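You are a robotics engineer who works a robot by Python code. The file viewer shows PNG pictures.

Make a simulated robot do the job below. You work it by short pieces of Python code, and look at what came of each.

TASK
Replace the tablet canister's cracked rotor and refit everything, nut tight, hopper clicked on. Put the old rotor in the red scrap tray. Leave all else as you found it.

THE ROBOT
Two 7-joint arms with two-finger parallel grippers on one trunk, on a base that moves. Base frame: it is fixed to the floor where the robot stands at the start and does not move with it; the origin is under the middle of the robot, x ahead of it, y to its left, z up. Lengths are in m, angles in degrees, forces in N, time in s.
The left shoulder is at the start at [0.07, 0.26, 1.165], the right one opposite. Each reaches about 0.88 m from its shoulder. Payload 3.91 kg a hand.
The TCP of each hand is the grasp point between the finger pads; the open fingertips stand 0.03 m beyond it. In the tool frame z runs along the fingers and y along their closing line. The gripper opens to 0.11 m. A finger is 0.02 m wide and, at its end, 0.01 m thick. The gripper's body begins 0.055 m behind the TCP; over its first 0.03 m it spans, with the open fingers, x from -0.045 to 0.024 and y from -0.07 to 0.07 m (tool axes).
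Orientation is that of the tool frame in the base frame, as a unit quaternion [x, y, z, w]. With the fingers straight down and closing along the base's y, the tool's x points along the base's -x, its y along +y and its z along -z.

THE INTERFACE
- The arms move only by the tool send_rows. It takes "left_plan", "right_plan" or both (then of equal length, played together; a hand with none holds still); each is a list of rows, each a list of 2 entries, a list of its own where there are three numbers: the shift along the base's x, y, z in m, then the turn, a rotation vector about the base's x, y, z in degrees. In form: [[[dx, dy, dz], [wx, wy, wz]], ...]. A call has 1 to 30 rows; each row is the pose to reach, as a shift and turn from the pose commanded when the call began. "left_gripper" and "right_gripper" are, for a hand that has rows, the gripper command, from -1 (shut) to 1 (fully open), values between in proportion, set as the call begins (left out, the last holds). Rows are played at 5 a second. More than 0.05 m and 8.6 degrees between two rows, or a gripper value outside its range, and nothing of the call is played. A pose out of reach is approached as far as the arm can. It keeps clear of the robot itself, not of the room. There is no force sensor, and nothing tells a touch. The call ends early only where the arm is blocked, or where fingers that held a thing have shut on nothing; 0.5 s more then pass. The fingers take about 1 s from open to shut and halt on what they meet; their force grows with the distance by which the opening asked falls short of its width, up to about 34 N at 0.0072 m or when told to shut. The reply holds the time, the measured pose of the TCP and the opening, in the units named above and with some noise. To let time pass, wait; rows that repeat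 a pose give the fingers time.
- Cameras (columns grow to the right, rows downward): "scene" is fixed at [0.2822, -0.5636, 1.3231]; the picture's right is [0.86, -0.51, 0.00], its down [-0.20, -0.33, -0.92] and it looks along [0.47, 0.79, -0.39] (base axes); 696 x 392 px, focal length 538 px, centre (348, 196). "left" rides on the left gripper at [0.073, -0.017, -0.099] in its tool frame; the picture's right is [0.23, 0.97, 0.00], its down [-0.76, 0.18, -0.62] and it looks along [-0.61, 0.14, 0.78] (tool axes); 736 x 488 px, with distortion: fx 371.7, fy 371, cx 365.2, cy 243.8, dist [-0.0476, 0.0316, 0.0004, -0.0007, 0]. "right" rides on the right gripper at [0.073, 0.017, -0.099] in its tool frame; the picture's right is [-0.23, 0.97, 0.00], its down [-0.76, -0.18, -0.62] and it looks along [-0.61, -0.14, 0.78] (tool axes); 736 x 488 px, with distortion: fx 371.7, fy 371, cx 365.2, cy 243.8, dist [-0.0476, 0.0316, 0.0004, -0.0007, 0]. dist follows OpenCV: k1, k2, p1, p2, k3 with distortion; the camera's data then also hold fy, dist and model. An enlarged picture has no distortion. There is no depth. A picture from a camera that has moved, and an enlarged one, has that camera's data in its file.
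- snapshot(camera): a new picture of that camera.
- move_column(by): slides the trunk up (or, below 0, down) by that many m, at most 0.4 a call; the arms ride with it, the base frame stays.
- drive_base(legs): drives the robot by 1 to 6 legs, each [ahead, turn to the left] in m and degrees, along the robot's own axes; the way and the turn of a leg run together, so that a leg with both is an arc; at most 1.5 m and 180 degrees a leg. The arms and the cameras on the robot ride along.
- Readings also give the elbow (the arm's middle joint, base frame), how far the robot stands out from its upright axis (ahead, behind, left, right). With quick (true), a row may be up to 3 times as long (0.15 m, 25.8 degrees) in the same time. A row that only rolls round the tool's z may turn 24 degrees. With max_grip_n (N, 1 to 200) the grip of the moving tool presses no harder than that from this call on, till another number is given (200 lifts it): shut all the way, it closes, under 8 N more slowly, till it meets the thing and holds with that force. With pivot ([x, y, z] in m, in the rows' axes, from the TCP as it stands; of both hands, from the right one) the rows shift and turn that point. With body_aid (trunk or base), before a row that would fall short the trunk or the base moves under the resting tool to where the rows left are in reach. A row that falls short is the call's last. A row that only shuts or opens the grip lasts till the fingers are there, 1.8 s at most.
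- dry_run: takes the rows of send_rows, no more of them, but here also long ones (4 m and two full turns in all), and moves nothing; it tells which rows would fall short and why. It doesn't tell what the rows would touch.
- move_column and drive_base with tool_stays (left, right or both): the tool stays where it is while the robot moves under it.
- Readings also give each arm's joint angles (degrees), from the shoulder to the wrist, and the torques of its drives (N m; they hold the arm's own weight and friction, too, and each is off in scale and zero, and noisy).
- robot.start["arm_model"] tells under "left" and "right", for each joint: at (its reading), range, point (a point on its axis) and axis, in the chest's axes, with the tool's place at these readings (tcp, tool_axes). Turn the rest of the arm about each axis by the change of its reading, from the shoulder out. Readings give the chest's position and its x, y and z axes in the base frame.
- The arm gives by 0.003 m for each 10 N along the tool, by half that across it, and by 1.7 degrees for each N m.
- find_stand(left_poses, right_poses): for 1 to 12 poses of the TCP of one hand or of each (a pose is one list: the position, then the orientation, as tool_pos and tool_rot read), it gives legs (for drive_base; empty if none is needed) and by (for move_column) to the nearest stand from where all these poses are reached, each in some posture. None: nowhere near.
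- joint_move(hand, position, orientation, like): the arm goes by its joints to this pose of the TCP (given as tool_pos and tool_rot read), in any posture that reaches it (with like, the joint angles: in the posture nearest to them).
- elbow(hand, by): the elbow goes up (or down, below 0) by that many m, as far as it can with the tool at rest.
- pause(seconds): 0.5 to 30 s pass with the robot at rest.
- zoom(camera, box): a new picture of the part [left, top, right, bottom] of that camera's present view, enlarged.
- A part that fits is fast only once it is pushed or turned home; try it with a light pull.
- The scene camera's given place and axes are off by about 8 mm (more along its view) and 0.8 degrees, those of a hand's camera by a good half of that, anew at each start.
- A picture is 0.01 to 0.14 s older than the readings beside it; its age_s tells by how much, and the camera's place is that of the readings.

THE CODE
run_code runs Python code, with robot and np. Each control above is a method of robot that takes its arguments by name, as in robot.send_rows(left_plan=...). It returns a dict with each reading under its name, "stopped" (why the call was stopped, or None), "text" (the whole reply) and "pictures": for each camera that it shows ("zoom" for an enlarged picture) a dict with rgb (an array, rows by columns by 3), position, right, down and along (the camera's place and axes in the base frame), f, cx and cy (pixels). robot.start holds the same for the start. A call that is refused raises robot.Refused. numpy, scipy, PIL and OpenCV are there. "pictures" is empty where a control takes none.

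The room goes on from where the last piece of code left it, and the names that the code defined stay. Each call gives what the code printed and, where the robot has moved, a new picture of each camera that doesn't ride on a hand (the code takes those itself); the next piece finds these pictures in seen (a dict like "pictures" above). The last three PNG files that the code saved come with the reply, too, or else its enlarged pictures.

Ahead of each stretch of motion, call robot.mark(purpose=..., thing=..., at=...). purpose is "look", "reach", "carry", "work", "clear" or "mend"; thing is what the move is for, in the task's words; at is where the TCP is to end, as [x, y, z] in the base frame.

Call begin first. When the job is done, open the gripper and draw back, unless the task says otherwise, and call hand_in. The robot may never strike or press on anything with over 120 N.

Request:
begin()

```text
The code runs in /workdir/runs/start0.
t: 0.0
left_tool_pos: [0.5534, 0.3069, 1.1402]
left_tool_rot: [0.0, 1.0, 0.0, 0.0]
left_width: 0.1101
left_joint angles: [133.8, 28.1, -124.5, 84.9, -83.7, 38.3, 137.2]
left_joint torques: [22.17, -2.17, 7.9, -4.91, 0.15, 0.24, -0.15]
left_elbow: [0.3342, 0.4164, 1.3909]
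right_tool_pos: [0.3666, -0.1235, 1.1016]
right_tool_rot: [0.0, 1.0, 0.0, 0.0]
right_width: 0.11
right_joint angles: [121.7, 21.4, -83.0, 130.2, -83.6, 34.3, -157.4]
right_joint torques: [17.26, 0.21, 4.95, -6.18, -0.1, 0.23, 0.0]
right_elbow: [0.3765, -0.3705, 1.3603]
trunk travel left (down, up): [-0.675, 0.265]
robot x, y, heading: [-0.0005, 0.0023, -0.1]
stands out: [0.608, 0.284, 0.5, 0.437]
chest position: [0.0005, -0.0, 1.165]
chest axes: [[1.0, 0.0, -0.0002], [0.0, 1.0, -0.0001], [0.0002, 0.0001, 1.0]]
at 0 s; pictures: scene
```

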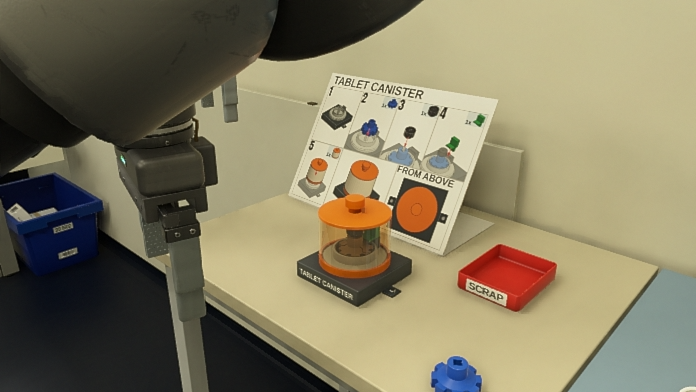

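```python
from PIL import Image
import json
def save(p,name): Image.fromarray(p['rgb'].astype('uint8')).save(name)
print({k:v for k,v in robot.start.items() if k not in('pictures','text')})
for c,p in robot.start['pictures'].items(): print(c,{k:v for k,v in p.items() if k!='rgb'})
r=robot.zoom(camera='scene',box=[280,60,510,260]); save(r['pictures']['zoom'],'a.png')
print({k:v for k,v in r['pictures']['zoom'].items() if k!='rgb'}, r['pictures']['zoom']['rgb'].shape)
r=robot.snapshot(camera='left'); save(r['pictures']['left'],'b.png')
print({k:v for k,v in r['pictures']['left'].items() if k!='rgb'})
r=robot.snapshot(camera='right'); save(r['pictures']['right'],'c.png')
```

```text
{'stopped': None, 't': 0.0, 'left_tool_pos': [0.5534, 0.3069, 1.1402], 'left_tool_rot': [0.0, 1.0, 0.0, 0.0], 'left_width': 0.1101, 'left_joint angles': [133.8, 28.1, -124.5, 84.9, -83.7, 38.3, 137.2], 'left_joint torques': [22.17, -2.17, 7.9, -4.91, 0.15, 0.24, -0.15], 'left_elbow': [0.3342, 0.4164, 1.3909], 'right_tool_pos': [0.3666, -0.1235, 1.1016], 'right_tool_rot': [0.0, 1.0, 0.0, 0.0], 'right_width': 0.11, 'right_joint angles': [121.7, 21.4, -83.0, 130.2, -83.6, 34.3, -157.4], 'right_joint torques': [17.26, 0.21, 4.95, -6.18, -0.1, 0.23, 0.0], 'right_elbow': [0.3765, -0.3705, 1.3603], 'trunk travel left (down, up)': [-0.675, 0.265], 'robot x, y, heading': [-0.0005, 0.0023, -0.1], 'stands out': [0.608, 0.284, 0.5, 0.437], 'chest position': [0.0005, -0.0, 1.165], 'chest axes': [[1.0, 0.0, -0.0002], [0.0, 1.0, -0.0001], [0.0002, 0.0001, 1.0]], 'arm_model': {'left': {'at': [133.75, 28.1, -124.53, 84.93, -83.65, 38.33, 137.17], 'range': [[-66.0, 170.0], [-23.0, 147.0], [-147.0, 147.0], [2.0, 144.0], [-84.0, 84.0], [-115.0, 115.0], [-172.0, 172.0]], 'point': [[0.0698, 0.1877, 0.0001], [0.0698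, 0.2601, 0.0001], [0.1421, 0.3135, 0.0694], [0.3317, 0.4158, 0.2266], [0.518, 0.274, 0.2258], [0.5533, 0.3067, 0.1649], [0.5533, 0.3067, 0.1099]], 'axis': [[0.0, -1.0, -0.0001], [-0.6917, 0.0, 0.7222], [-0.6371, -0.471, -0.6102], [0.377, 0.5001, -0.7796], [-0.5751, -0.5334, -0.6202], [-0.6799, 0.7333, -0.0002], [-0.0002, 0.0001, 1.0]], 'slides': [False, False, False, False, False, False, False], 'tcp': [0.5534, 0.3066, -0.0251], 'tool_axes': [[-1.0, 0.0, -0.0002], [0.0, 1.0, -0.0001], [0.0002, -0.0001, -1.0]]}, 'right': {'at': [121.66, 21.35, -82.99, 130.15, -83.65, 34.26, -157.38], 'range': [[-66.0, 170.0], [-23.0, 147.0], [-147.0, 147.0], [2.0, 144.0], [-84.0, 84.0], [-115.0, 115.0], [-172.0, 172.0]], 'point': [[0.0698, -0.1879, 0.0001], [0.0698, -0.2602, 0.0001], [0.1598, -0.3016, 0.0556], [0.3773, -0.3693, 0.1942], [0.3255, -0.141, 0.1906], [0.3658, -0.1242, 0.1265], [0.3658, -0.1242, 0.0715]], 'axis': [[0.0, -1.0, -0.0001], [0.5251, 0.0001, -0.8511], [0.7927, -0.3641, 0.489], [-0.5589, -0.1137, 0.8214], [0.7628, 0.3178, 0.5631], [-0.3849, 0.923, 0.0006], [0.0, 0.0006, -1.0]], 'slides': [False, False, False, False, False, False, False], 'tcp': [0.3658, -0.1241, -0.0635], 'tool_axes': [[-1.0, -0.0004, 0.0], [-0.0004, 1.0, 0.0006], [0.0, 0.0006, -1.0]]}}}
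scene {'position': array([ 0.2822, -0.5636,  1.3231]), 'right': array([ 0.8606, -0.5093,  0.    ]), 'down': array([-0.1976, -0.3338, -0.9217]), 'along': array([ 0.4694,  0.7932, -0.3879]), 'f': 538.5, 'cx': 348.0, 'cy': 196.0, 'age_s': 0.074}
right {'position': array([ 0.2939, -0.1079,  1.2002]), 'right': array([ 2.279e-01,  9.737e-01, -6.000e-04]), 'down': array([ 0.762 , -0.1779,  0.6227]), 'along': array([ 0.6062, -0.1424, -0.7824]), 'f': 371.7, 'cx': 365.2, 'cy': 243.8, 'fy': 371.0, 'dist': array([-0.0476,  0.0316,  0.0004, -0.0007,  0.    ]), 'model': 'radial', 'age_s': 0.043}
left {'position': array([0.4796, 0.2898, 1.2386]), 'right': array([-2.255e-01,  9.742e-01,  1.000e-04]), 'down': array([0.7621, 0.1763, 0.623 ]), 'along': array([ 0.607 ,  0.1405, -0.7822]), 'f': 371.7, 'cx': 365.2, 'cy': 243.8, 'fy': 371.0, 'dist': array([-0.0476,  0.0316,  0.0004, -0.0007,  0.    ]), 'model': 'radial', 'age_s': 0.021}
{'position': array([ 0.2822, -0.5636,  1.3231]), 'right': array([ 0.8606, -0.5093,  0.    ]), 'down': array([-0.1976, -0.3338, -0.9217]), 'along': array([ 0.4694,  0.7932, -0.3879]), 'f': 1055.5, 'cx': 255.9, 'cy': 266.6, 'age_s': 0.074} (392, 696, 3)
{'position': array([0.4796, 0.2898, 1.2386]), 'right': array([-2.255e-01,  9.742e-01,  1.000e-04]), 'down': array([0.7621, 0.1763, 0.623 ]), 'along': array([ 0.607 ,  0.1405, -0.7822]), 'f': 371.7, 'cx': 365.2, 'cy': 243.8, 'fy': 371.0, 'dist': array([-0.0476,  0.0316,  0.0004, -0.0007,  0.    ]), 'model': 'radial', 'age_s': 0.021}
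at 0 s; pictures: a.png, b.png, c.png
```

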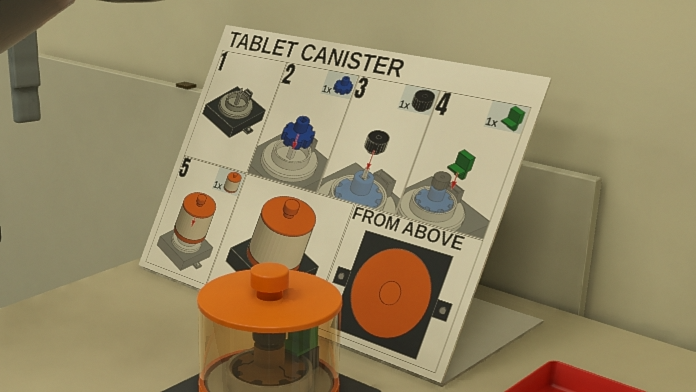

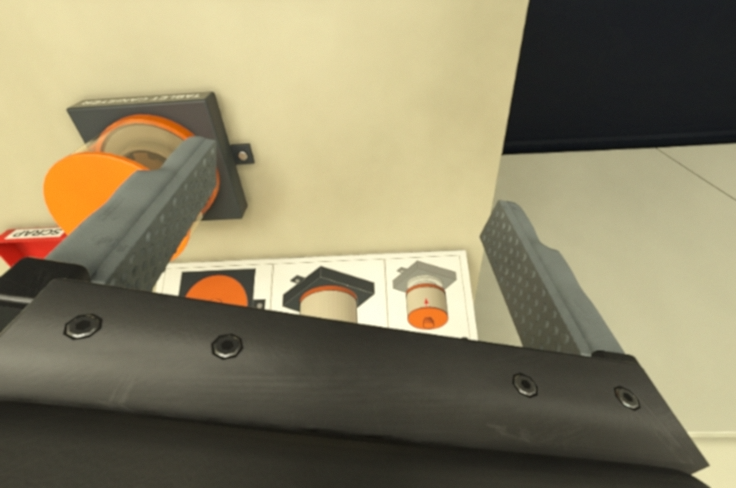

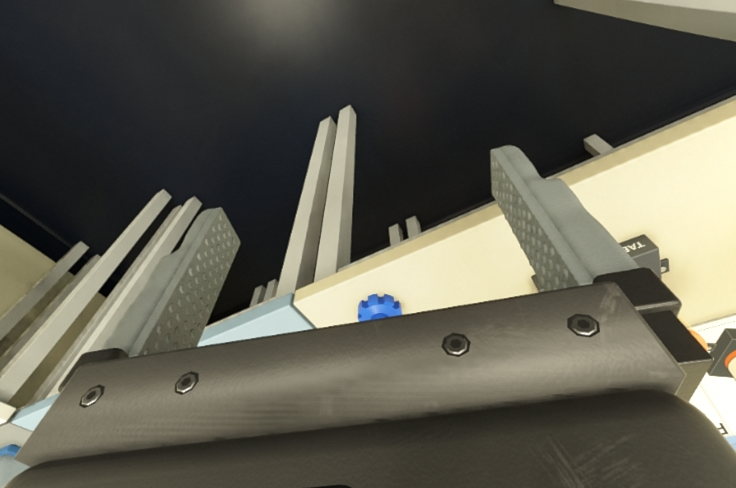

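```python
def zoom(cam,box,name=None):
    r=robot.zoom(camera=cam,box=box); p=r['pictures']['zoom']
    if name: save(p,name)
    return p
def montage(ps,name,cols=2):
    ims=[p['rgb'] if isinstance(p,dict) else p for p in ps]
    h=max(i.shape[0] for i in ims); w=max(i.shape[1] for i in ims)
    rows=(len(ims)+cols-1)//cols
    M=np.zeros((rows*h,cols*w,3),'uint8')
    for k,i in enumerate(ims): M[(k//cols)*h:(k//cols)*h+i.shape[0],(k%cols)*w:(k%cols)*w+i.shape[1]]=i
    Image.fromarray(M).save(name)
montage([zoom('scene',b) for b in ([305,85,405,145],[340,95,440,165],[375,100,475,180],[405,105,505,185])],'a.png')
montage([zoom('scene',b) for b in ([285,140,385,205],[375,165,475,255],[285,185,425,310],[320,220,395,275])],'b.png')
montage([zoom('scene',b) for b in ([400,335,510,392],[440,235,570,320])]+[zoom('left',[30,80,270,270]),zoom('right',[330,270,430,340])],'c.png')
```

```text
at 0 s; pictures: a.png, b.png, c.png
```

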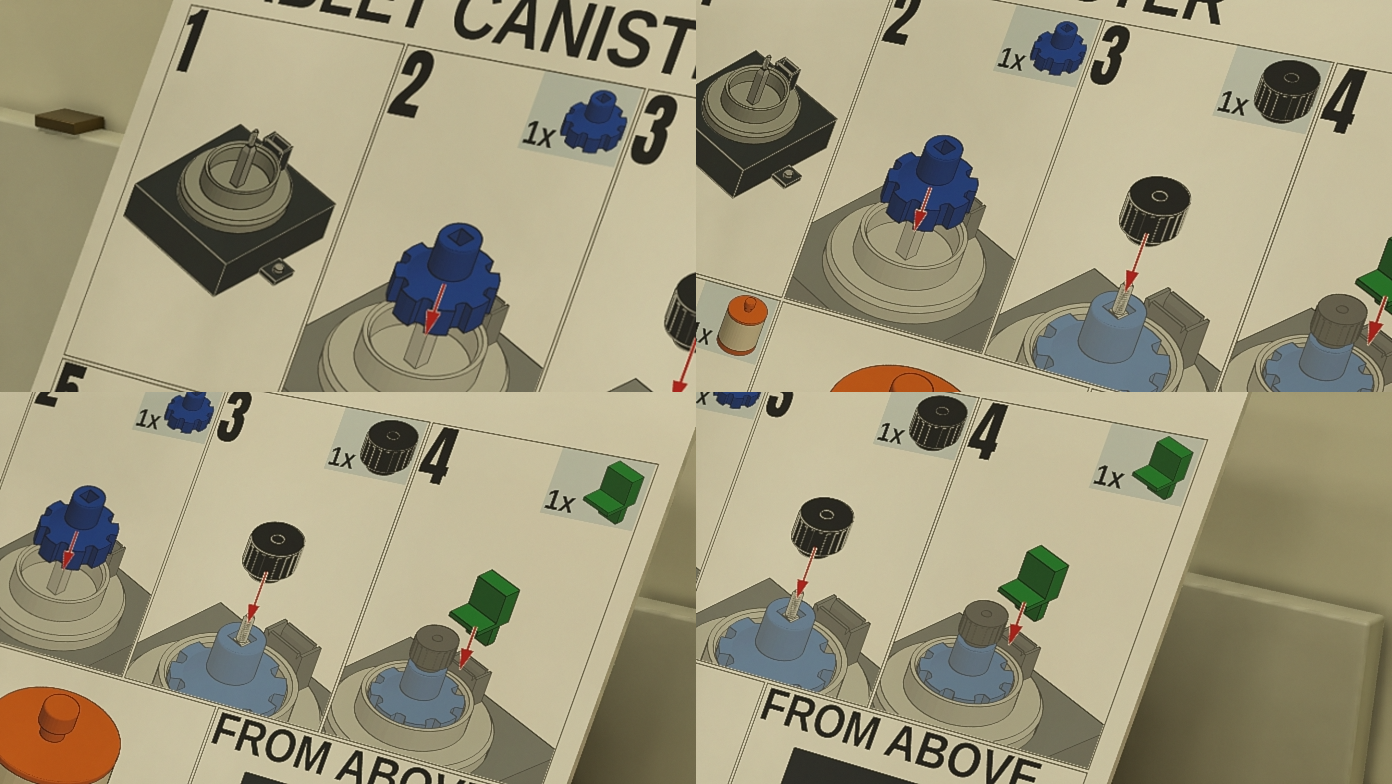

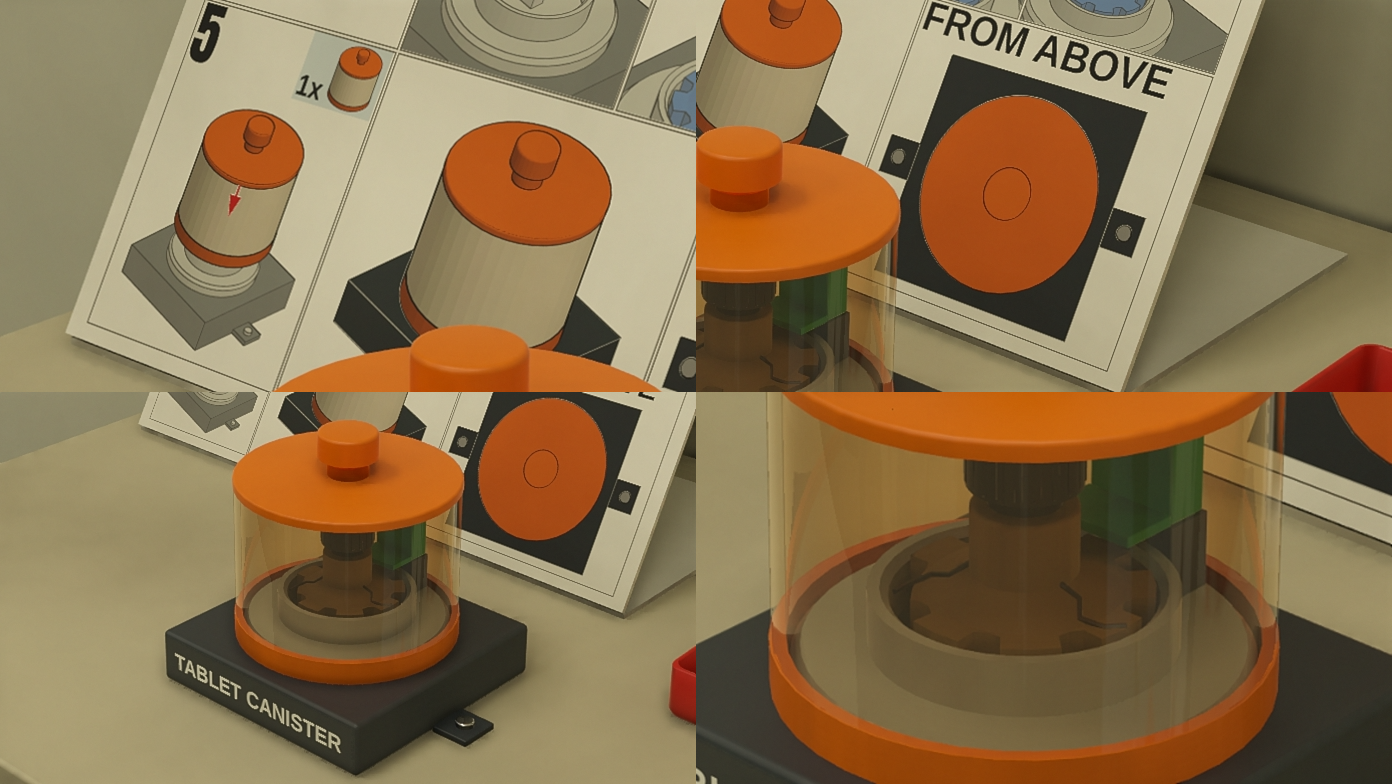

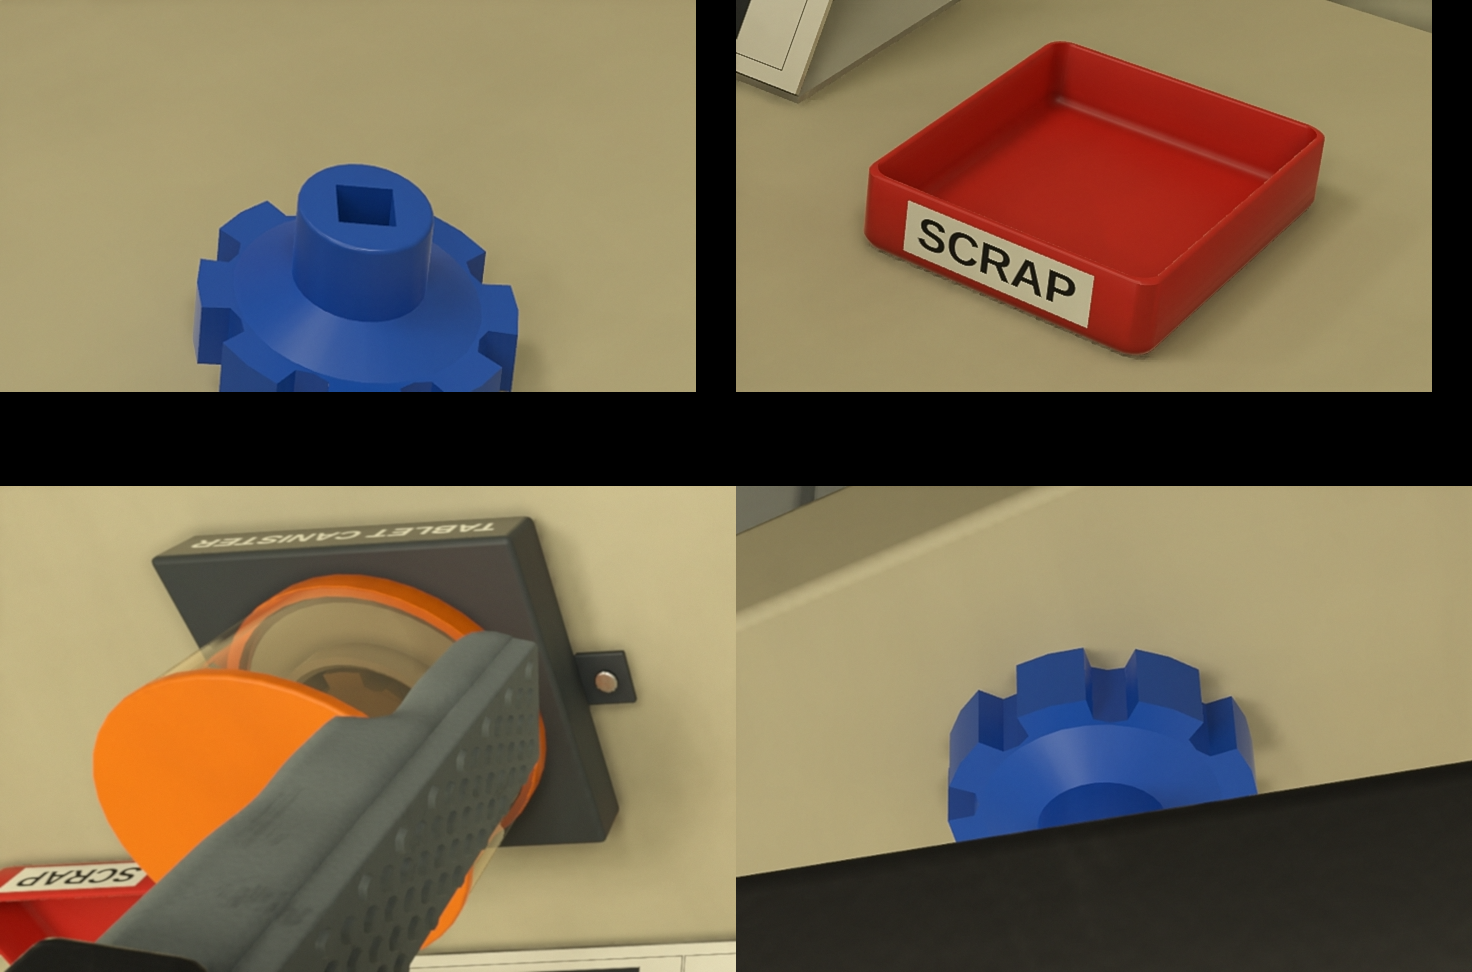

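```python
import cv2
from scipy.spatial.transform import Rotation as Rot
from scipy.optimize import least_squares
def ray(p,u,v):
    if 'dist' in p and p.get('dist') is not None:
        K=np.array([[p['f'],0,p['cx']],[0,p.get('fy',p['f']),p['cy']],[0,0,1]])
        x,y=cv2.undistortPoints(np.array([[[u,v]]],float),K,np.array(p['dist'],float))[0,0]
    else: x=(u-p['cx'])/p['f']; y=(v-p['cy'])/p.get('fy',p['f'])
    d=np.array(p['along'])+x*np.array(p['right'])+y*np.array(p['down'])
    return np.array(p['position'],float),d/np.linalg.norm(d)
def onz(p,u,v,z):
    o,d=ray(p,u,v); return o+d*(z-o[2])/d[2]
def proj(p,X):
    X=np.atleast_2d(X)-np.array(p['position'])
    z=X@p['along']; x=X@p['right']/z; y=X@p['down']/z
    if 'dist' in p and p.get('dist') is not None:
        k1,k2,p1,p2,k3=p['dist']; r2=x*x+y*y; s=1+k1*r2+k2*r2*r2+k3*r2**3
        x,y=x*s+2*p1*x*y+p2*(r2+2*x*x), y*s+p1*(r2+2*y*y)+2*p2*x*y
    return np.c_[p['cx']+p['f']*x,p['cy']+p.get('fy',p['f'])*y]
def tri(*obs):
    A=np.zeros((3,3));b=np.zeros(3);rs=[]
    for p,u,v in obs:
        o,d=ray(p,u,v);M=np.eye(3)-np.outer(d,d);A+=M;b+=M@o;rs.append((o,M))
    X=np.linalg.solve(A,b); return X,[round(float(np.linalg.norm(M@(X-o))),4) for o,M in rs]
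np.set_printoptions(precision=4,suppress=True)
S0=zoom('scene',[285,185,425,310]); L0=zoom('left',[30,80,270,270]); R0=zoom('right',[330,270,430,340]); S0r=zoom('scene',[400,335,510,392]); S0t=zoom('scene',[440,235,570,320])
R0b=zoom('right',[600,210,736,400])
Lf0=robot.snapshot(camera='left')['pictures']['left'];Rf0=robot.snapshot(camera='right')['pictures']['right'];Sf0=robot.start['pictures']['scene']
def big(p,name,s=2,grid=50):
    im=cv2.resize(p['rgb'].astype('uint8'),None,fx=s,fy=s,interpolation=cv2.INTER_CUBIC)
    Image.fromarray(im).save(name)
big(S0,'a.png');big(L0,'b.png');big(R0b,'c.png')
print(tri((S0,167,240),(L0,543,71)))
print(tri((S0,357,333),(L0,155,75)))
print(tri((S0,357,382),(L0,192,43)))
print(tri((S0,167,281),(L0,530,31)))
```

```text
(array([0.6251, 0.1756, 0.8635]), [0.0067, 0.0067])
(array([0.6579, 0.0328, 0.8723]), [0.0056, 0.0056])
(array([0.6557, 0.0307, 0.8448]), [0.0044, 0.0044])
(array([0.6184, 0.1647, 0.8446]), [0.0059, 0.0059])
at 0 s; pictures: a.png, b.png, c.png
```

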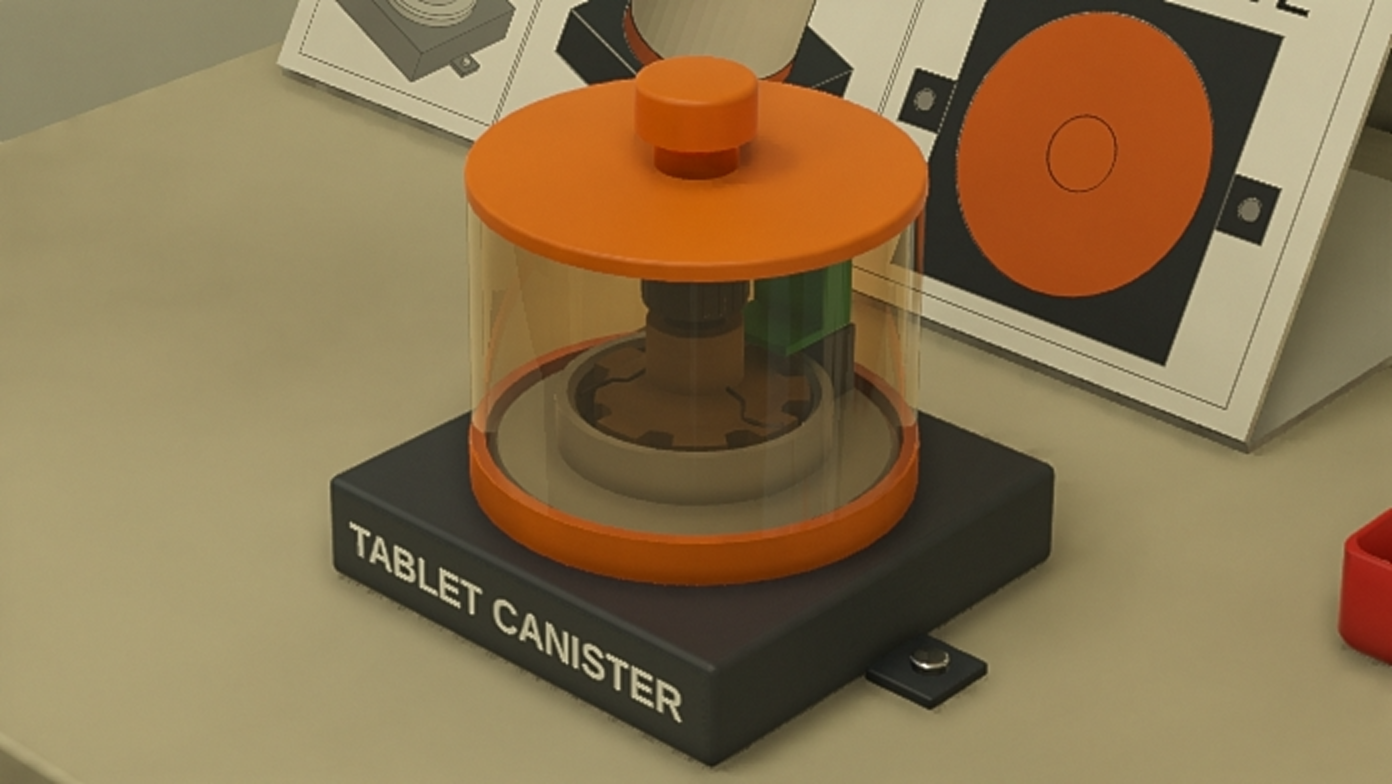

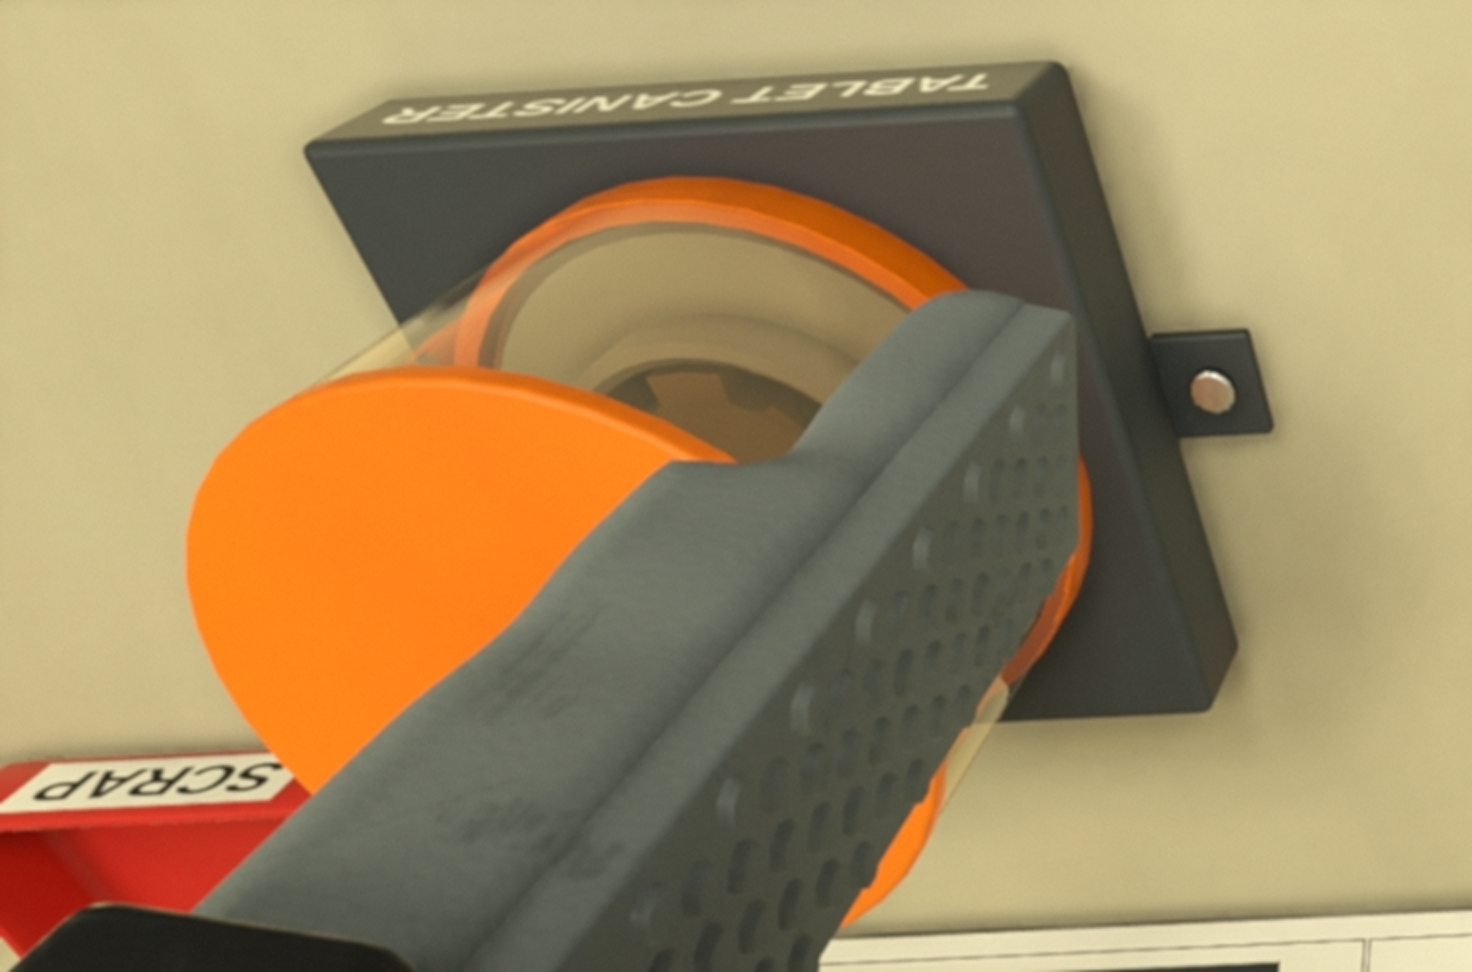

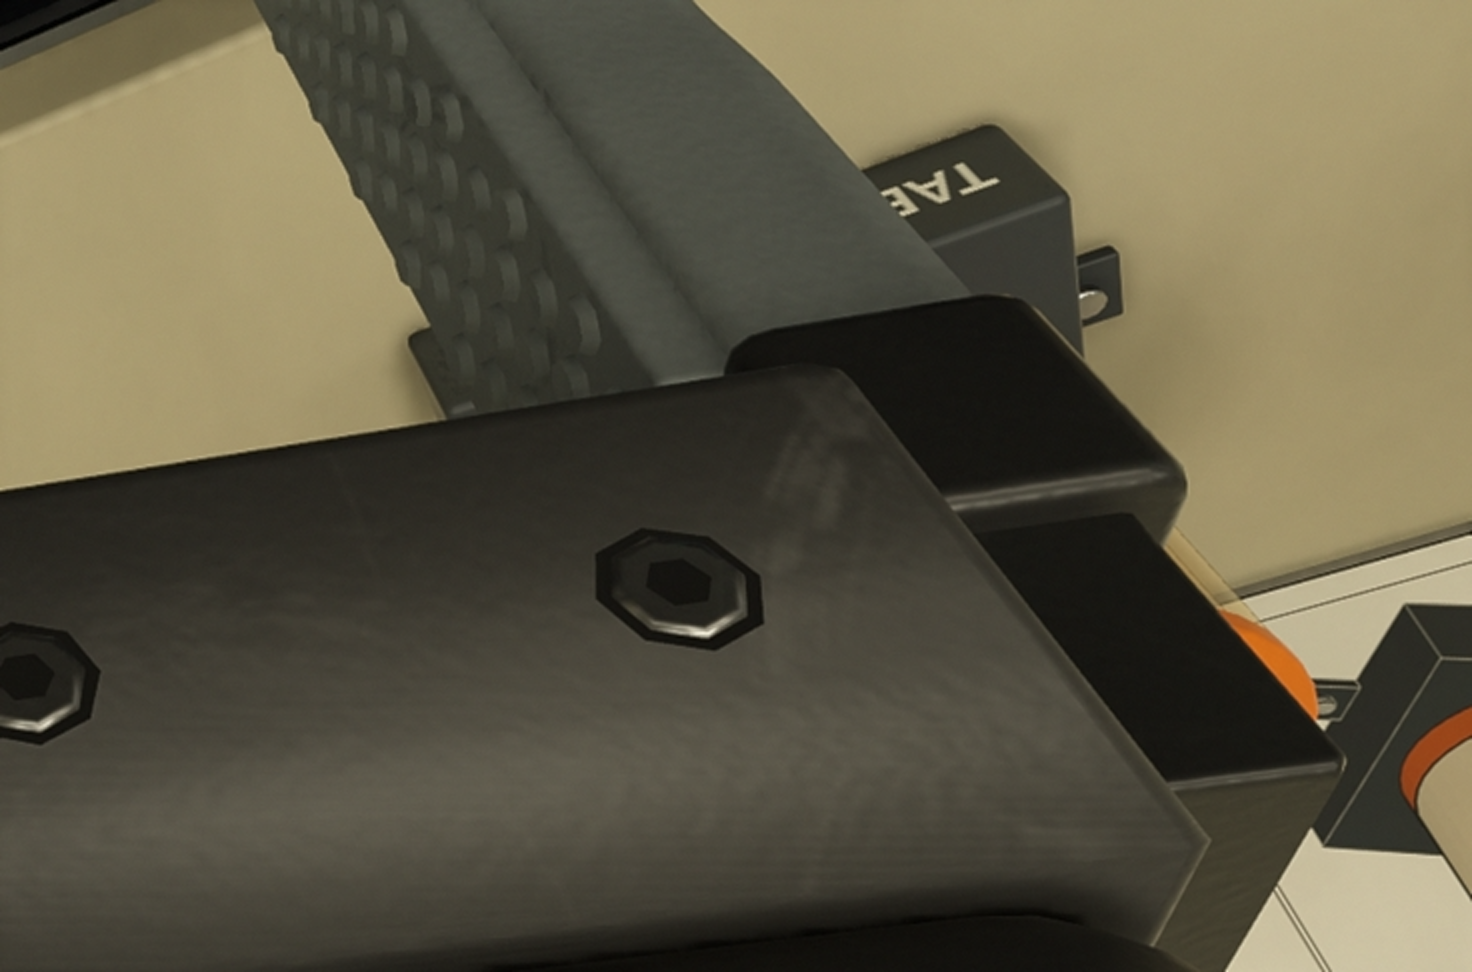

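```python
h=lambda a,b:(a/2,b/2)
print('At',tri((S0,*h(334,481)),(L0,*h(1018,108)),(R0b,*h(1066,195))), tri((L0,*h(1018,108)),(R0b,*h(1066,195))))
print('Ab',tri((S0,*h(335,569)),(L0,*h(1060,62)),(R0b,*h(994,124))), tri((L0,*h(1060,62)),(R0b,*h(994,124))))
print('Bt',tri((S0,*h(714,668)),(L0,*h(305,149))))
print('Bb',tri((S0,*h(714,767)),(L0,*h(388,101)),(R0b,*h(408,335))),tri((L0,*h(388,101)),(R0b,*h(408,335))))
print('bolt',tri((L0,*h(1213,392)),(R0b,*h(1091,304))))
for z in (0.84,0.85):
  print(z)
  print('scene',[onz(S0,*h(*q),z) for q in ((335,569),(714,767),(1051,555))])
  print('left',[onz(L0,*h(*q),z) for q in ((1060,62),(388,101),(1238,648))])
  print('tray',[onz(S0t,*q,z) for q in ((865-736,243),(1143-736,355),(1315-736,200))])
  print('rotor',onz(S0r,365,205,z+0.045), onz(R0,1105-736,820-486,z+.02))
  print('table',[onz(Sf0,*q,z) for q in ((205,280),(365,390),(659,267),(565,390),(160,245),(290,195))])
  print('card',[onz(Sf0,*q,z) for q in ((289,196),(443,256),(494,224))])
```

```text
At (array([0.6219, 0.1624, 0.8723]), [0.0096, 0.0033, 0.0075]) (array([0.6278, 0.1622, 0.8721]), [0.0029, 0.0029])
Ab (array([0.6212, 0.1618, 0.8457]), [0.01, 0.0033, 0.0079]) (array([0.6271, 0.1617, 0.8459]), [0.0031, 0.0031])
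Bt (array([0.6576, 0.032 , 0.8723]), [0.0058, 0.0058])
Bb (array([0.6593, 0.0292, 0.8474]), [0.0093, 0.0033, 0.0072]) (array([0.6648, 0.0285, 0.8478]), [0.0028, 0.0028])
bolt (array([0.6902, 0.195 , 0.8507]), [0.0026, 0.0026])
0.84
scene [array([0.6133, 0.1657, 0.84  ]), array([0.6534, 0.0335, 0.84  ]), array([0.7858, 0.0722, 0.84  ])]
left [array([0.6263, 0.1615, 0.84  ]), array([0.6657, 0.0255, 0.84  ]), array([0.7627, 0.2017, 0.84  ])]
tray [array([ 0.8237, -0.0025,  0.84  ]), array([ 0.8574, -0.1017,  0.84  ]), array([ 0.9856, -0.0646,  0.84  ])]
rotor [ 0.6622 -0.1818  0.885 ] [ 0.6918 -0.1797  0.86  ]
table [array([0.4731, 0.2327, 0.84  ]), array([ 0.5676, -0.1228,  0.84  ]), array([ 1.174 , -0.1321,  0.84  ]), array([ 0.7821, -0.2498,  0.84  ]), array([0.4368, 0.3996, 0.84  ]), array([0.7539, 0.498 , 0.84  ])]
card [array([0.7494, 0.4938, 0.84  ]), array([0.8723, 0.0924, 0.84  ]), array([1.0498, 0.1433, 0.84  ])]
0.85
scene [array([0.6065, 0.1506, 0.85  ]), array([0.6457, 0.0212, 0.85  ]), array([0.7754, 0.059 , 0.85  ])]
left [array([0.6226, 0.1648, 0.85  ]), array([0.6611, 0.0322, 0.85  ]), array([0.7556, 0.2039, 0.85  ])]
tray [array([ 0.8125, -0.0141,  0.85  ]), array([ 0.8455, -0.1112,  0.85  ]), array([ 0.9711, -0.0749,  0.85  ])]
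rotor [ 0.6536 -0.1905  0.895 ] [ 0.6801 -0.1776  0.87  ]
table [array([0.4691, 0.2162, 0.85  ]), array([ 0.5617, -0.132 ,  0.85  ]), array([ 1.1555, -0.141 ,  0.85  ]), array([ 0.7718, -0.2563,  0.85  ]), array([0.4336, 0.3797, 0.85  ]), array([0.7441, 0.4761, 0.85  ])]
card [array([0.7397, 0.4719, 0.85  ]), array([0.86  , 0.0788, 0.85  ]), array([1.0339, 0.1287, 0.85  ])]
at 0 s; pictures: none, as the robot has not moved
```

```python
FL1=zoom('left',[60,125,300,285]);FL2=zoom('left',[430,190,670,350]);FR1=zoom('right',[60,195,300,355]);FR2=zoom('right',[440,135,680,295])
montage([FL1,FL2,FR1,FR2],'a.png')
def Q(yaw): return (Rot.from_euler('z',yaw,degrees=True)*Rot.from_quat([0,1,0,0])).as_quat()
P=lambda x,y,z,yaw:[x,y,z]+list(map(float,Q(yaw)))
r=robot.find_stand(left_poses=[P(.711,.116,.99,16),P(.711,.116,1.1,16),P(.755,.13,.95,16),P(.58,.31,.96,16)],right_poses=[P(.711,.116,.94,16),P(.711,.116,1.03,16),P(.905,-.04,.91,16),P(.675,-.18,.9,16)])
print(r['text'])
montage([zoom('scene',[130,180,250,330]),zoom('scene',[185,70,265,130])],'b.png')
```

```text
legs: [[0.0, 33.7], [0.2704, 0.0], [0.0, -33.7]]
by: 0.0
at 0 s; pictures: scene, a.png, b.png
```

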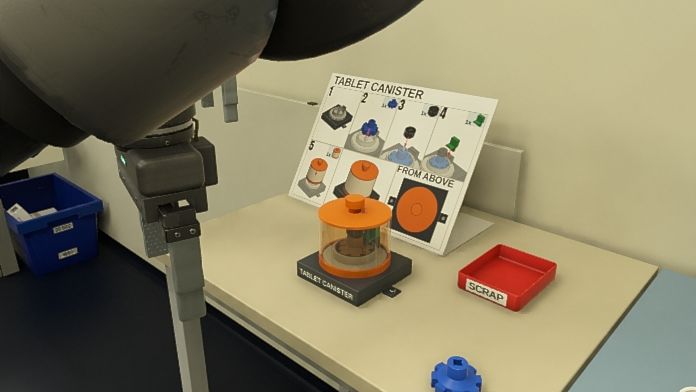

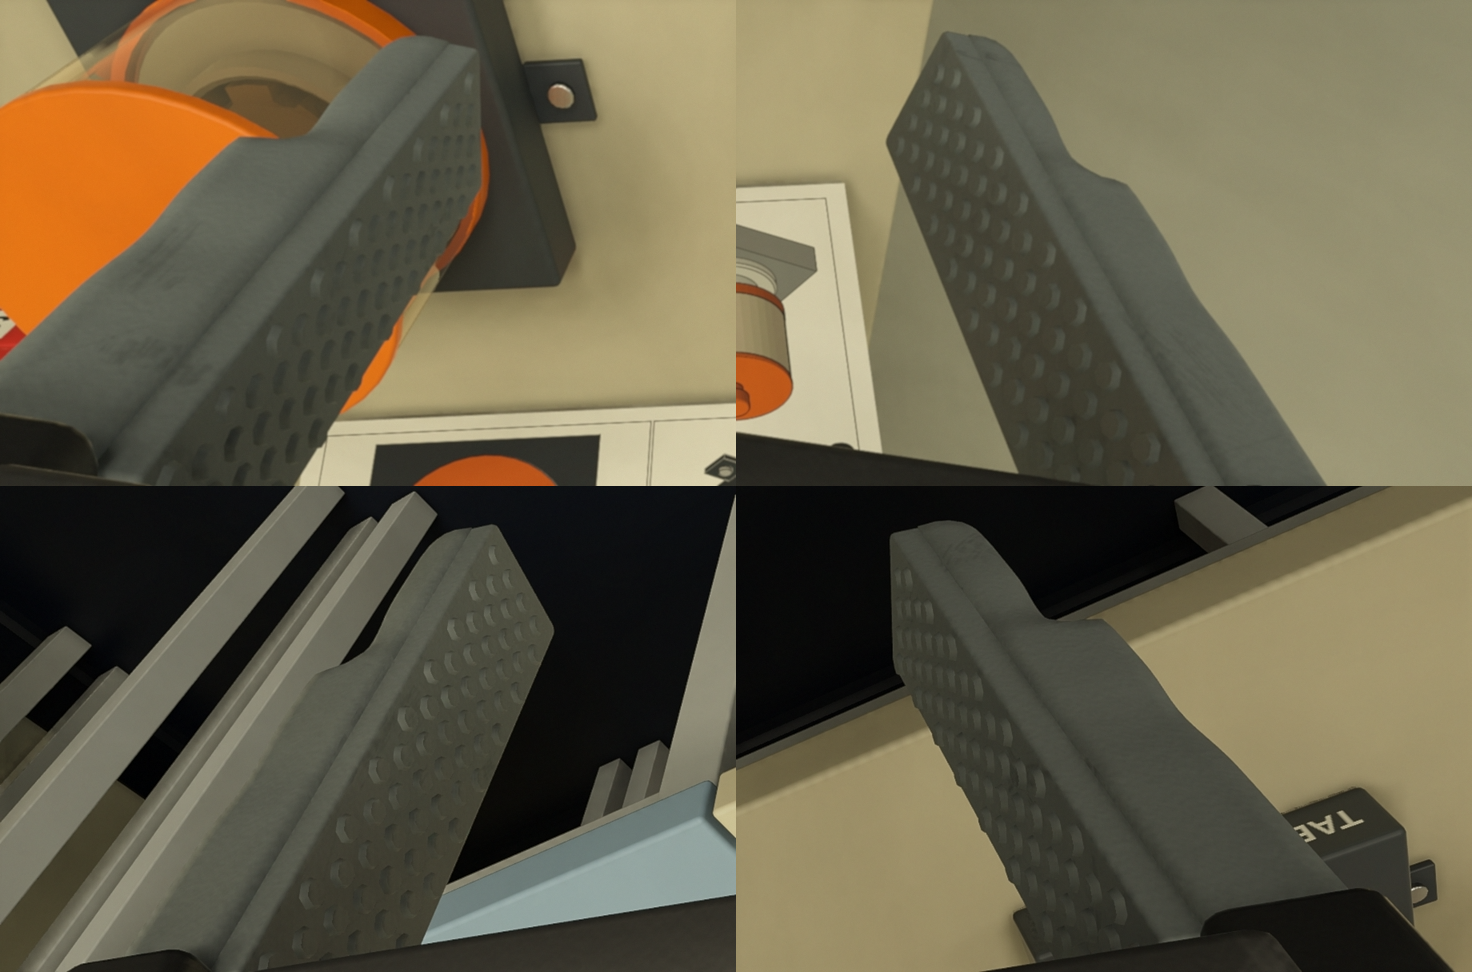

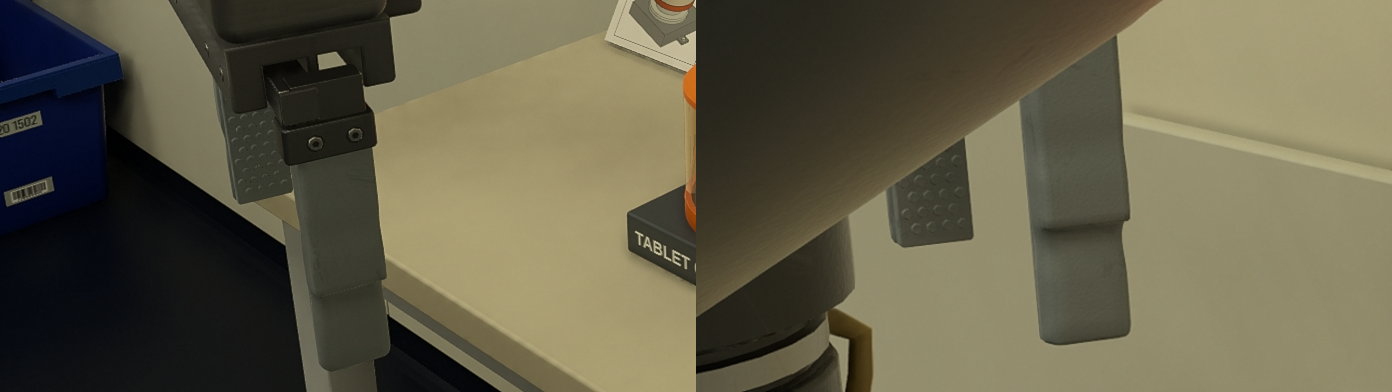

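```python
CAL={c:np.zeros(6) for c in ('scene','left','right')}
def cor(p,cal=None):
    c=(cal or CAL)[p['cam']]
    R=np.c_[p['right'],p['down'],p['along']]
    U,_,Vt=np.linalg.svd(R);R=U@Vt
    q=dict(p); R2=R@Rot.from_rotvec(c[3:]).as_matrix()
    q['position']=np.array(p['position'])+R@c[:3]; q['right'],q['down'],q['along']=R2.T
    return q
for p in (S0,S0r,S0t,Sf0):p['cam']='scene'
for p in (L0,FL1,FL2,Lf0):p['cam']='left'
for p in (R0,R0b,FR1,FR2,Rf0):p['cam']='right'
def zoom(cam,box,name=None):
    r=robot.zoom(camera=cam,box=[int(round(b)) for b in box]); p=r['pictures']['zoom']; p['cam']=cam
    p['rd']={k:v for k,v in r.items() if k not in('pictures','text')}
    if name: save(p,name)
    return p
def snap(cam,name=None):
    r=robot.snapshot(camera=cam); p=r['pictures'][cam]; p['cam']=cam
    p['rd']={k:v for k,v in r.items() if k not in('pictures','text')}
    if name: save(p,name)
    return p
for i in range(3):
    p=snap('left'); print(p['rd'],p['position'],p['along'])
st=robot.start
def T(hand,st,v): return np.array(st[hand+'_tool_pos'])+Rot.from_quat(st[hand+'_tool_rot']).apply(v)
for p,hand,y,o in ((FL1,'left',-.055,[(480,50),(481,190)]),(FL2,'left',.055,[(208,31),(149,143)]),(FR1,'right',-.055,[(495,38),(555,144)]),(FR2,'right',.055,[(154,47),(157,182)])):
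    print(proj(p,T(hand,st,[[.01,y,.03],[-.01,y,.03]])).round(0).tolist(),o,p['f'])
SG1=zoom('scene',[130,180,250,330]);SG2=zoom('scene',[185,70,265,130])
print(proj(SG1,T('right',st,[[.01,-.065,.03],[-.01,-.065,.03],[.01,.055,.03]])),SG1['f'])
print(proj(SG2,T('left',st,[[.01,-.065,.03],[-.01,-.065,.03],[.01,.055,.03],[-.01,.055,.03]]))+[696,0],SG2['f'])
for p,hand in ((Lf0,'left'),(Rf0,'right')):
    Rt=Rot.from_quat(st[hand+'_tool_rot']).as_matrix()
    print(Rt.T@(p['position']-st[hand+'_tool_pos']),Rt.T@np.c_[p['right'],p['down'],p['along']])
```

```text
{'stopped': None, 'taken': ''} [0.4796 0.2898 1.2386] [ 0.607   0.1405 -0.7822]
{'stopped': None, 'taken': ''} [0.4796 0.2898 1.2386] [ 0.607   0.1405 -0.7822]
{'stopped': None, 'taken': ''} [0.4796 0.2898 1.2386] [ 0.607   0.1405 -0.7822]
[[503.0, 46.0], [504.0, 188.0]] [(480, 50), (481, 190)] 1108.9
[[222.0, 25.0], [160.0, 140.0]] [(208, 31), (149, 143)] 1106.6
[[523.0, 1.0], [585.0, 118.0]] [(495, 38), (555, 144)] 1108.9
[[217.0, 4.0], [215.0, 148.0]] [(154, 47), (157, 182)] 1106.1
[[345.2328 342.5554]
 [409.2402 323.4721]
 [256.8012 180.7143]] 1407.3
[[1074.6488  305.2979]
 [1154.1     294.704 ]
 [ 924.0622  207.7473]
 [ 997.032   199.1817]] 3518.2
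[ 0.0738 -0.0171 -0.0984] [[ 0.2255 -0.7621 -0.607 ]
 [ 0.9742  0.1763  0.1405]
 [-0.0001 -0.623   0.7822]]
[ 0.0727  0.0156 -0.0986] [[-0.2279 -0.762  -0.6062]
 [ 0.9737 -0.1779 -0.1424]
 [ 0.0006 -0.6227  0.7824]]
at 0 s; pictures: 036_zoom.png, 037_zoom.png
```

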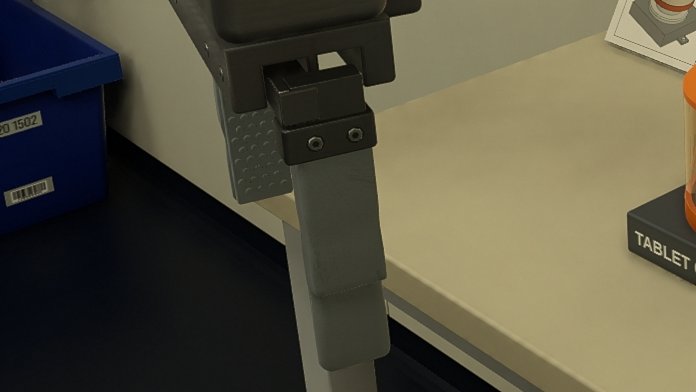

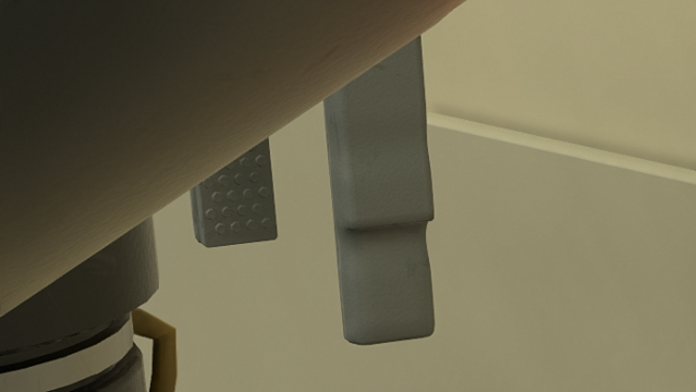

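```python
def mount(hand):
    s=1 if hand=='left' else -1
    a=np.radians(13.08)*s; t=np.radians(38.52)
    r=np.array([np.sin(a),np.cos(a),0]); o=np.array([np.cos(a),-np.sin(a),0])
    al=-o*np.sin(t)+np.array([0,0,np.cos(t)]); d=np.cross(al,r)
    return np.c_[r,d,al], np.array([0.0732,-0.017*s,-0.0987])
def toolpose(p):
    Rm,tm=mount(p['cam']); R=np.c_[p['right'],p['down'],p['along']];U,_,Vt=np.linalg.svd(R);R=U@Vt
    Rt=R@Rm.T; return Rt, np.array(p['position'])-Rt@tm
def TP(p,v):
    Rt,t=toolpose(p); return t+np.atleast_2d(v)@Rt.T
KNOWN=[] # (pic, X, uv, sigma_m)
for p,y,o in ((FL1,-.055,[(480,50),(481,190)]),(FL2,.055,[(208,31),(149,143)]),(FR1,-.055,[(495,38),(555,144)]),(FR2,.055,[(154,47),(157,182)])):
    for X,uv in zip(TP(p,[[.01,y,.03],[-.01,y,.03]]),o): KNOWN.append((p,X,uv,0.0004))
for X,uv in zip(T('right',st,[[.01,-.064,.03],[-.01,-.064,.03],[.01,.055,.03]]),[(324,372),(391,354),(238,204)]): KNOWN.append((SG1,X,uv,0.0012))
for X,uv in zip(T('left',st,[[.01,-.064,.03],[-.01,-.064,.03],[.01,.055,.03],[-.01,.055,.03]]),[(354,347),(436,337),(205,247),(278,238)]): KNOWN.append((SG2,X,uv,0.0012))
OBS={'At':[(S0,*h(334,481)),(L0,*h(1018,108)),(R0b,*h(1066,195))],'Ab':[(S0,*h(335,569)),(L0,*h(1060,62)),(R0b,*h(994,124))],'Bt':[(S0,*h(714,668)),(L0,*h(305,149))],'Bb':[(S0,*h(714,767)),(L0,*h(388,101)),(R0b,*h(408,335))],'boltL':[(L0,*h(1213,392)),(R0b,*h(1091,304))]}
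def perp(q,X,u,v):
    o,d=ray(q,u,v); e=X-o; e=e-d*(e@d); return e
def BA(verbose=True):
    names=list(OBS); cams=['scene','left','right']
    X0=np.array([tri(*[(cor(p),u,v) for p,u,v in OBS[n]])[0] for n in names])
    def f(x):
        cal={c:x[6*i:6*i+6] for i,c in enumerate(cams)}; X=x[18:].reshape(-1,3); r=[]
        for c,s in zip(cams,(1,.55,.55)): r+=list(cal[c]/(s*np.array([.006,.006,.01,.01,.01,.01])))
        cache={}
        def C(p):
            if id(p) not in cache: cache[id(p)]=cor(p,cal)
            return cache[id(p)]
        for p,Xk,uv,s in KNOWN: r+=list(perp(C(p),Xk,*uv)/s)
        for n,Xi in zip(names,X):
            for p,u,v in OBS[n]: r+=list(perp(C(p),Xi,u,v)/0.001)
        return np.array(r)
    s=least_squares(f,np.r_[np.concatenate([CAL[c] for c in cams]),X0.ravel()],x_scale=0.001)
    for i,c in enumerate(cams): CAL[c]=s.x[6*i:6*i+6]
    PT={n:x for n,x in zip(names,s.x[18:].reshape(-1,3))}
    if verbose:
        print(CAL)
        print([round(1000*float(np.linalg.norm(perp(cor(p),X,*uv))),1) for p,X,uv,_ in KNOWN])
        for n in names: print(n,PT[n],[round(1000*float(np.linalg.norm(perp(cor(p),PT[n],u,v))),1) for p,u,v in OBS[n]])
    return PT
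PT=BA()
zt=(PT['At'][2]+PT['Bt'][2])/2
Cc=onz(cor(S0),*h(1053,466),zt);Dd=onz(cor(L0),*h(1208,711),zt);print(Cc,Dd,(Cc+PT['At'])/2,(Dd+PT['Bt'])/2)
```

```text
{'scene': array([ 0.0023, -0.0051,  0.0056,  0.0073,  0.003 , -0.0028]), 'left': array([ 0.0026, -0.0016,  0.0012, -0.0026, -0.0022, -0.0015]), 'right': array([ 0.0032, -0.0026, -0.0047,  0.0052,  0.0069,  0.0015])}
[0.3, 0.2, 0.2, 0.4, 0.5, 0.2, 0.2, 0.1, 0.2, 0.6, 0.7, 0.3, 0.7, 0.1, 0.2]
At [0.6223 0.1677 0.8777] [0.3, 0.2, 0.4]
Ab [0.6216 0.1671 0.8514] [0.4, 0.1, 0.4]
Bt [0.6604 0.0362 0.8792] [0.3, 0.3]
Bb [0.6603 0.0352 0.8516] [0.1, 0.3, 0.2]
boltL [0.6835 0.1999 0.8571] [0.1, 0.1]
[0.7932 0.0762 0.8785] [0.7539 0.2058 0.8785] [0.7078 0.122  0.8781] [0.7072 0.121  0.8788]
at 0 s; pictures: none, as the robot has not moved
```

```python
def circ(c,r,z,n=72):
    a=np.linspace(0,2*np.pi,n+1); return np.c_[c[0]+r*np.cos(a),c[1]+r*np.sin(a),np.full(n+1,z)]
def overlay(p,curves,name=None,s=2,col=(0,255,255)):
    im=cv2.resize(p['rgb'].astype('uint8'),None,fx=s,fy=s,interpolation=cv2.INTER_CUBIC); q=cor(p)
    for c in curves:
        uv=(proj(q,np.array(c))+0.5)*s-0.5
        if len(uv)==1: cv2.drawMarker(im,tuple(int(v) for v in uv[0]),col,cv2.MARKER_CROSS,14,1)
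        else: cv2.polylines(im,[np.round(uv*16).astype(np.int32)],False,col,1,cv2.LINE_AA,4)
    if name: Image.fromarray(im).save(name)
    return im
def fitcirc(obs,z=None,c=None,r=None,x0=None):
    # obs: list of (pic,[(u,v)..]); horizontal circle
    rs=[ray(cor(p),u,v) for p,uvs in obs for u,v in uvs]
    def un(x):
        return (x[:2] if c is None else np.array(c[:2])),(x[2] if z is None else z),(x[3] if r is None else r)
    def f(x):
        cc,zz,rr=un(x); return [np.linalg.norm((o+d*(zz-o[2])/d[2])[:2]-cc)-rr for o,d in rs]
    s=least_squares(f,x0 if x0 is not None else [.7075,.1215,.95,.03],x_scale=.001); cc,zz,rr=un(s.x)
    return cc,round(float(zz),4),round(float(rr),4),round(float(np.abs(s.fun).max()),4)
C=np.array([.7075,.1215])
H=lambda L:[h(*q) for q in L]
print('lid top',fitcirc([(S0,H([(467,170),(927,178),(697,267),(560,243),(830,245),(600,86),(800,89)]))],c=C))
print('knob top',fitcirc([(S0,H([(637,83),(758,84),(697,56),(697,107)]))],c=C))
print('knob bot',fitcirc([(S0,H([(637,128),(758,128),(697,152)]))],c=C))
print('ring bot',fitcirc([(S0,H([(471,470),(917,478),(694,585),(560,561),(830,562)]))],c=C))
print('ring bot',fitcirc([(S0,H([(471,470),(917,478),(694,585),(560,561),(830,562)])),(L0,H([(700,177),(600,195),(850,213),(950,278),(1092,520)]))]))
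print('bowl top',fitcirc([(S0,H([(557,398),(833,398),(695,461)]))],c=C))
print('hub top',fitcirc([(S0,H([(646,316),(744,316),(695,337)]))],c=C))
print('nut knurl bottom',fitcirc([(S0,H([(642,296),(749,296),(695,319)]))],c=C))
for z in (.89,.895,.9): print('new hub top',fitcirc([(S0r,[(298,203),(433,212),(357,165),(368,250),(320,236),(410,180)])],z=z,x0=[.66,-.18,.9,.015]))
print('tray',[onz(cor(S0t),*q,.85) for q in ((865-736,243),(1143-736,355),(1315-736,200))],[onz(cor(S0t),*q,.88) for q in ((868-736,168),(1150-736,287),(1325-736,132),(1057-736,40))])
big(S0r,'a.png');big(R0,'b.png')
```

```text
lid top (array([0.7075, 0.1215]), 0.9693, 0.059, 0.0016)
knob top (array([0.7075, 0.1215]), 1.3256, 0.7992, 0.0)
knob bot (array([0.7075, 0.1215]), 0.9463, 0.0732, 0.0124)
ring bot (array([0.7075, 0.1215]), 0.8801, 0.0599, 0.0006)
ring bot (array([0.7068, 0.1211]), 0.8805, 0.0597, 0.0006)
bowl top (array([0.7075, 0.1215]), 0.9027, 0.0368, 0.0004)
hub top (array([0.7075, 0.1215]), 0.9261, 0.0129, 0.0006)
nut knurl bottom (array([0.7075, 0.1215]), 0.9319, 0.0141, 0.0005)
new hub top (array([ 0.6729, -0.1744]), 0.89, 0.0127, 0.0004)
new hub top (array([ 0.6685, -0.1788]), 0.895, 0.0125, 0.0004)
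new hub top (array([ 0.664 , -0.1832]), 0.9, 0.0124, 0.0004)
tray [array([0.8323, 0.0022, 0.85  ]), array([ 0.8655, -0.0969,  0.85  ]), array([ 0.995 , -0.0591,  0.85  ])] [array([0.8319, 0.0038, 0.88  ]), array([ 0.8599, -0.1002,  0.88  ]), array([ 0.992 , -0.0605,  0.88  ]), array([0.961, 0.041, 0.88 ])]
at 0 s; pictures: a.png, b.png
```

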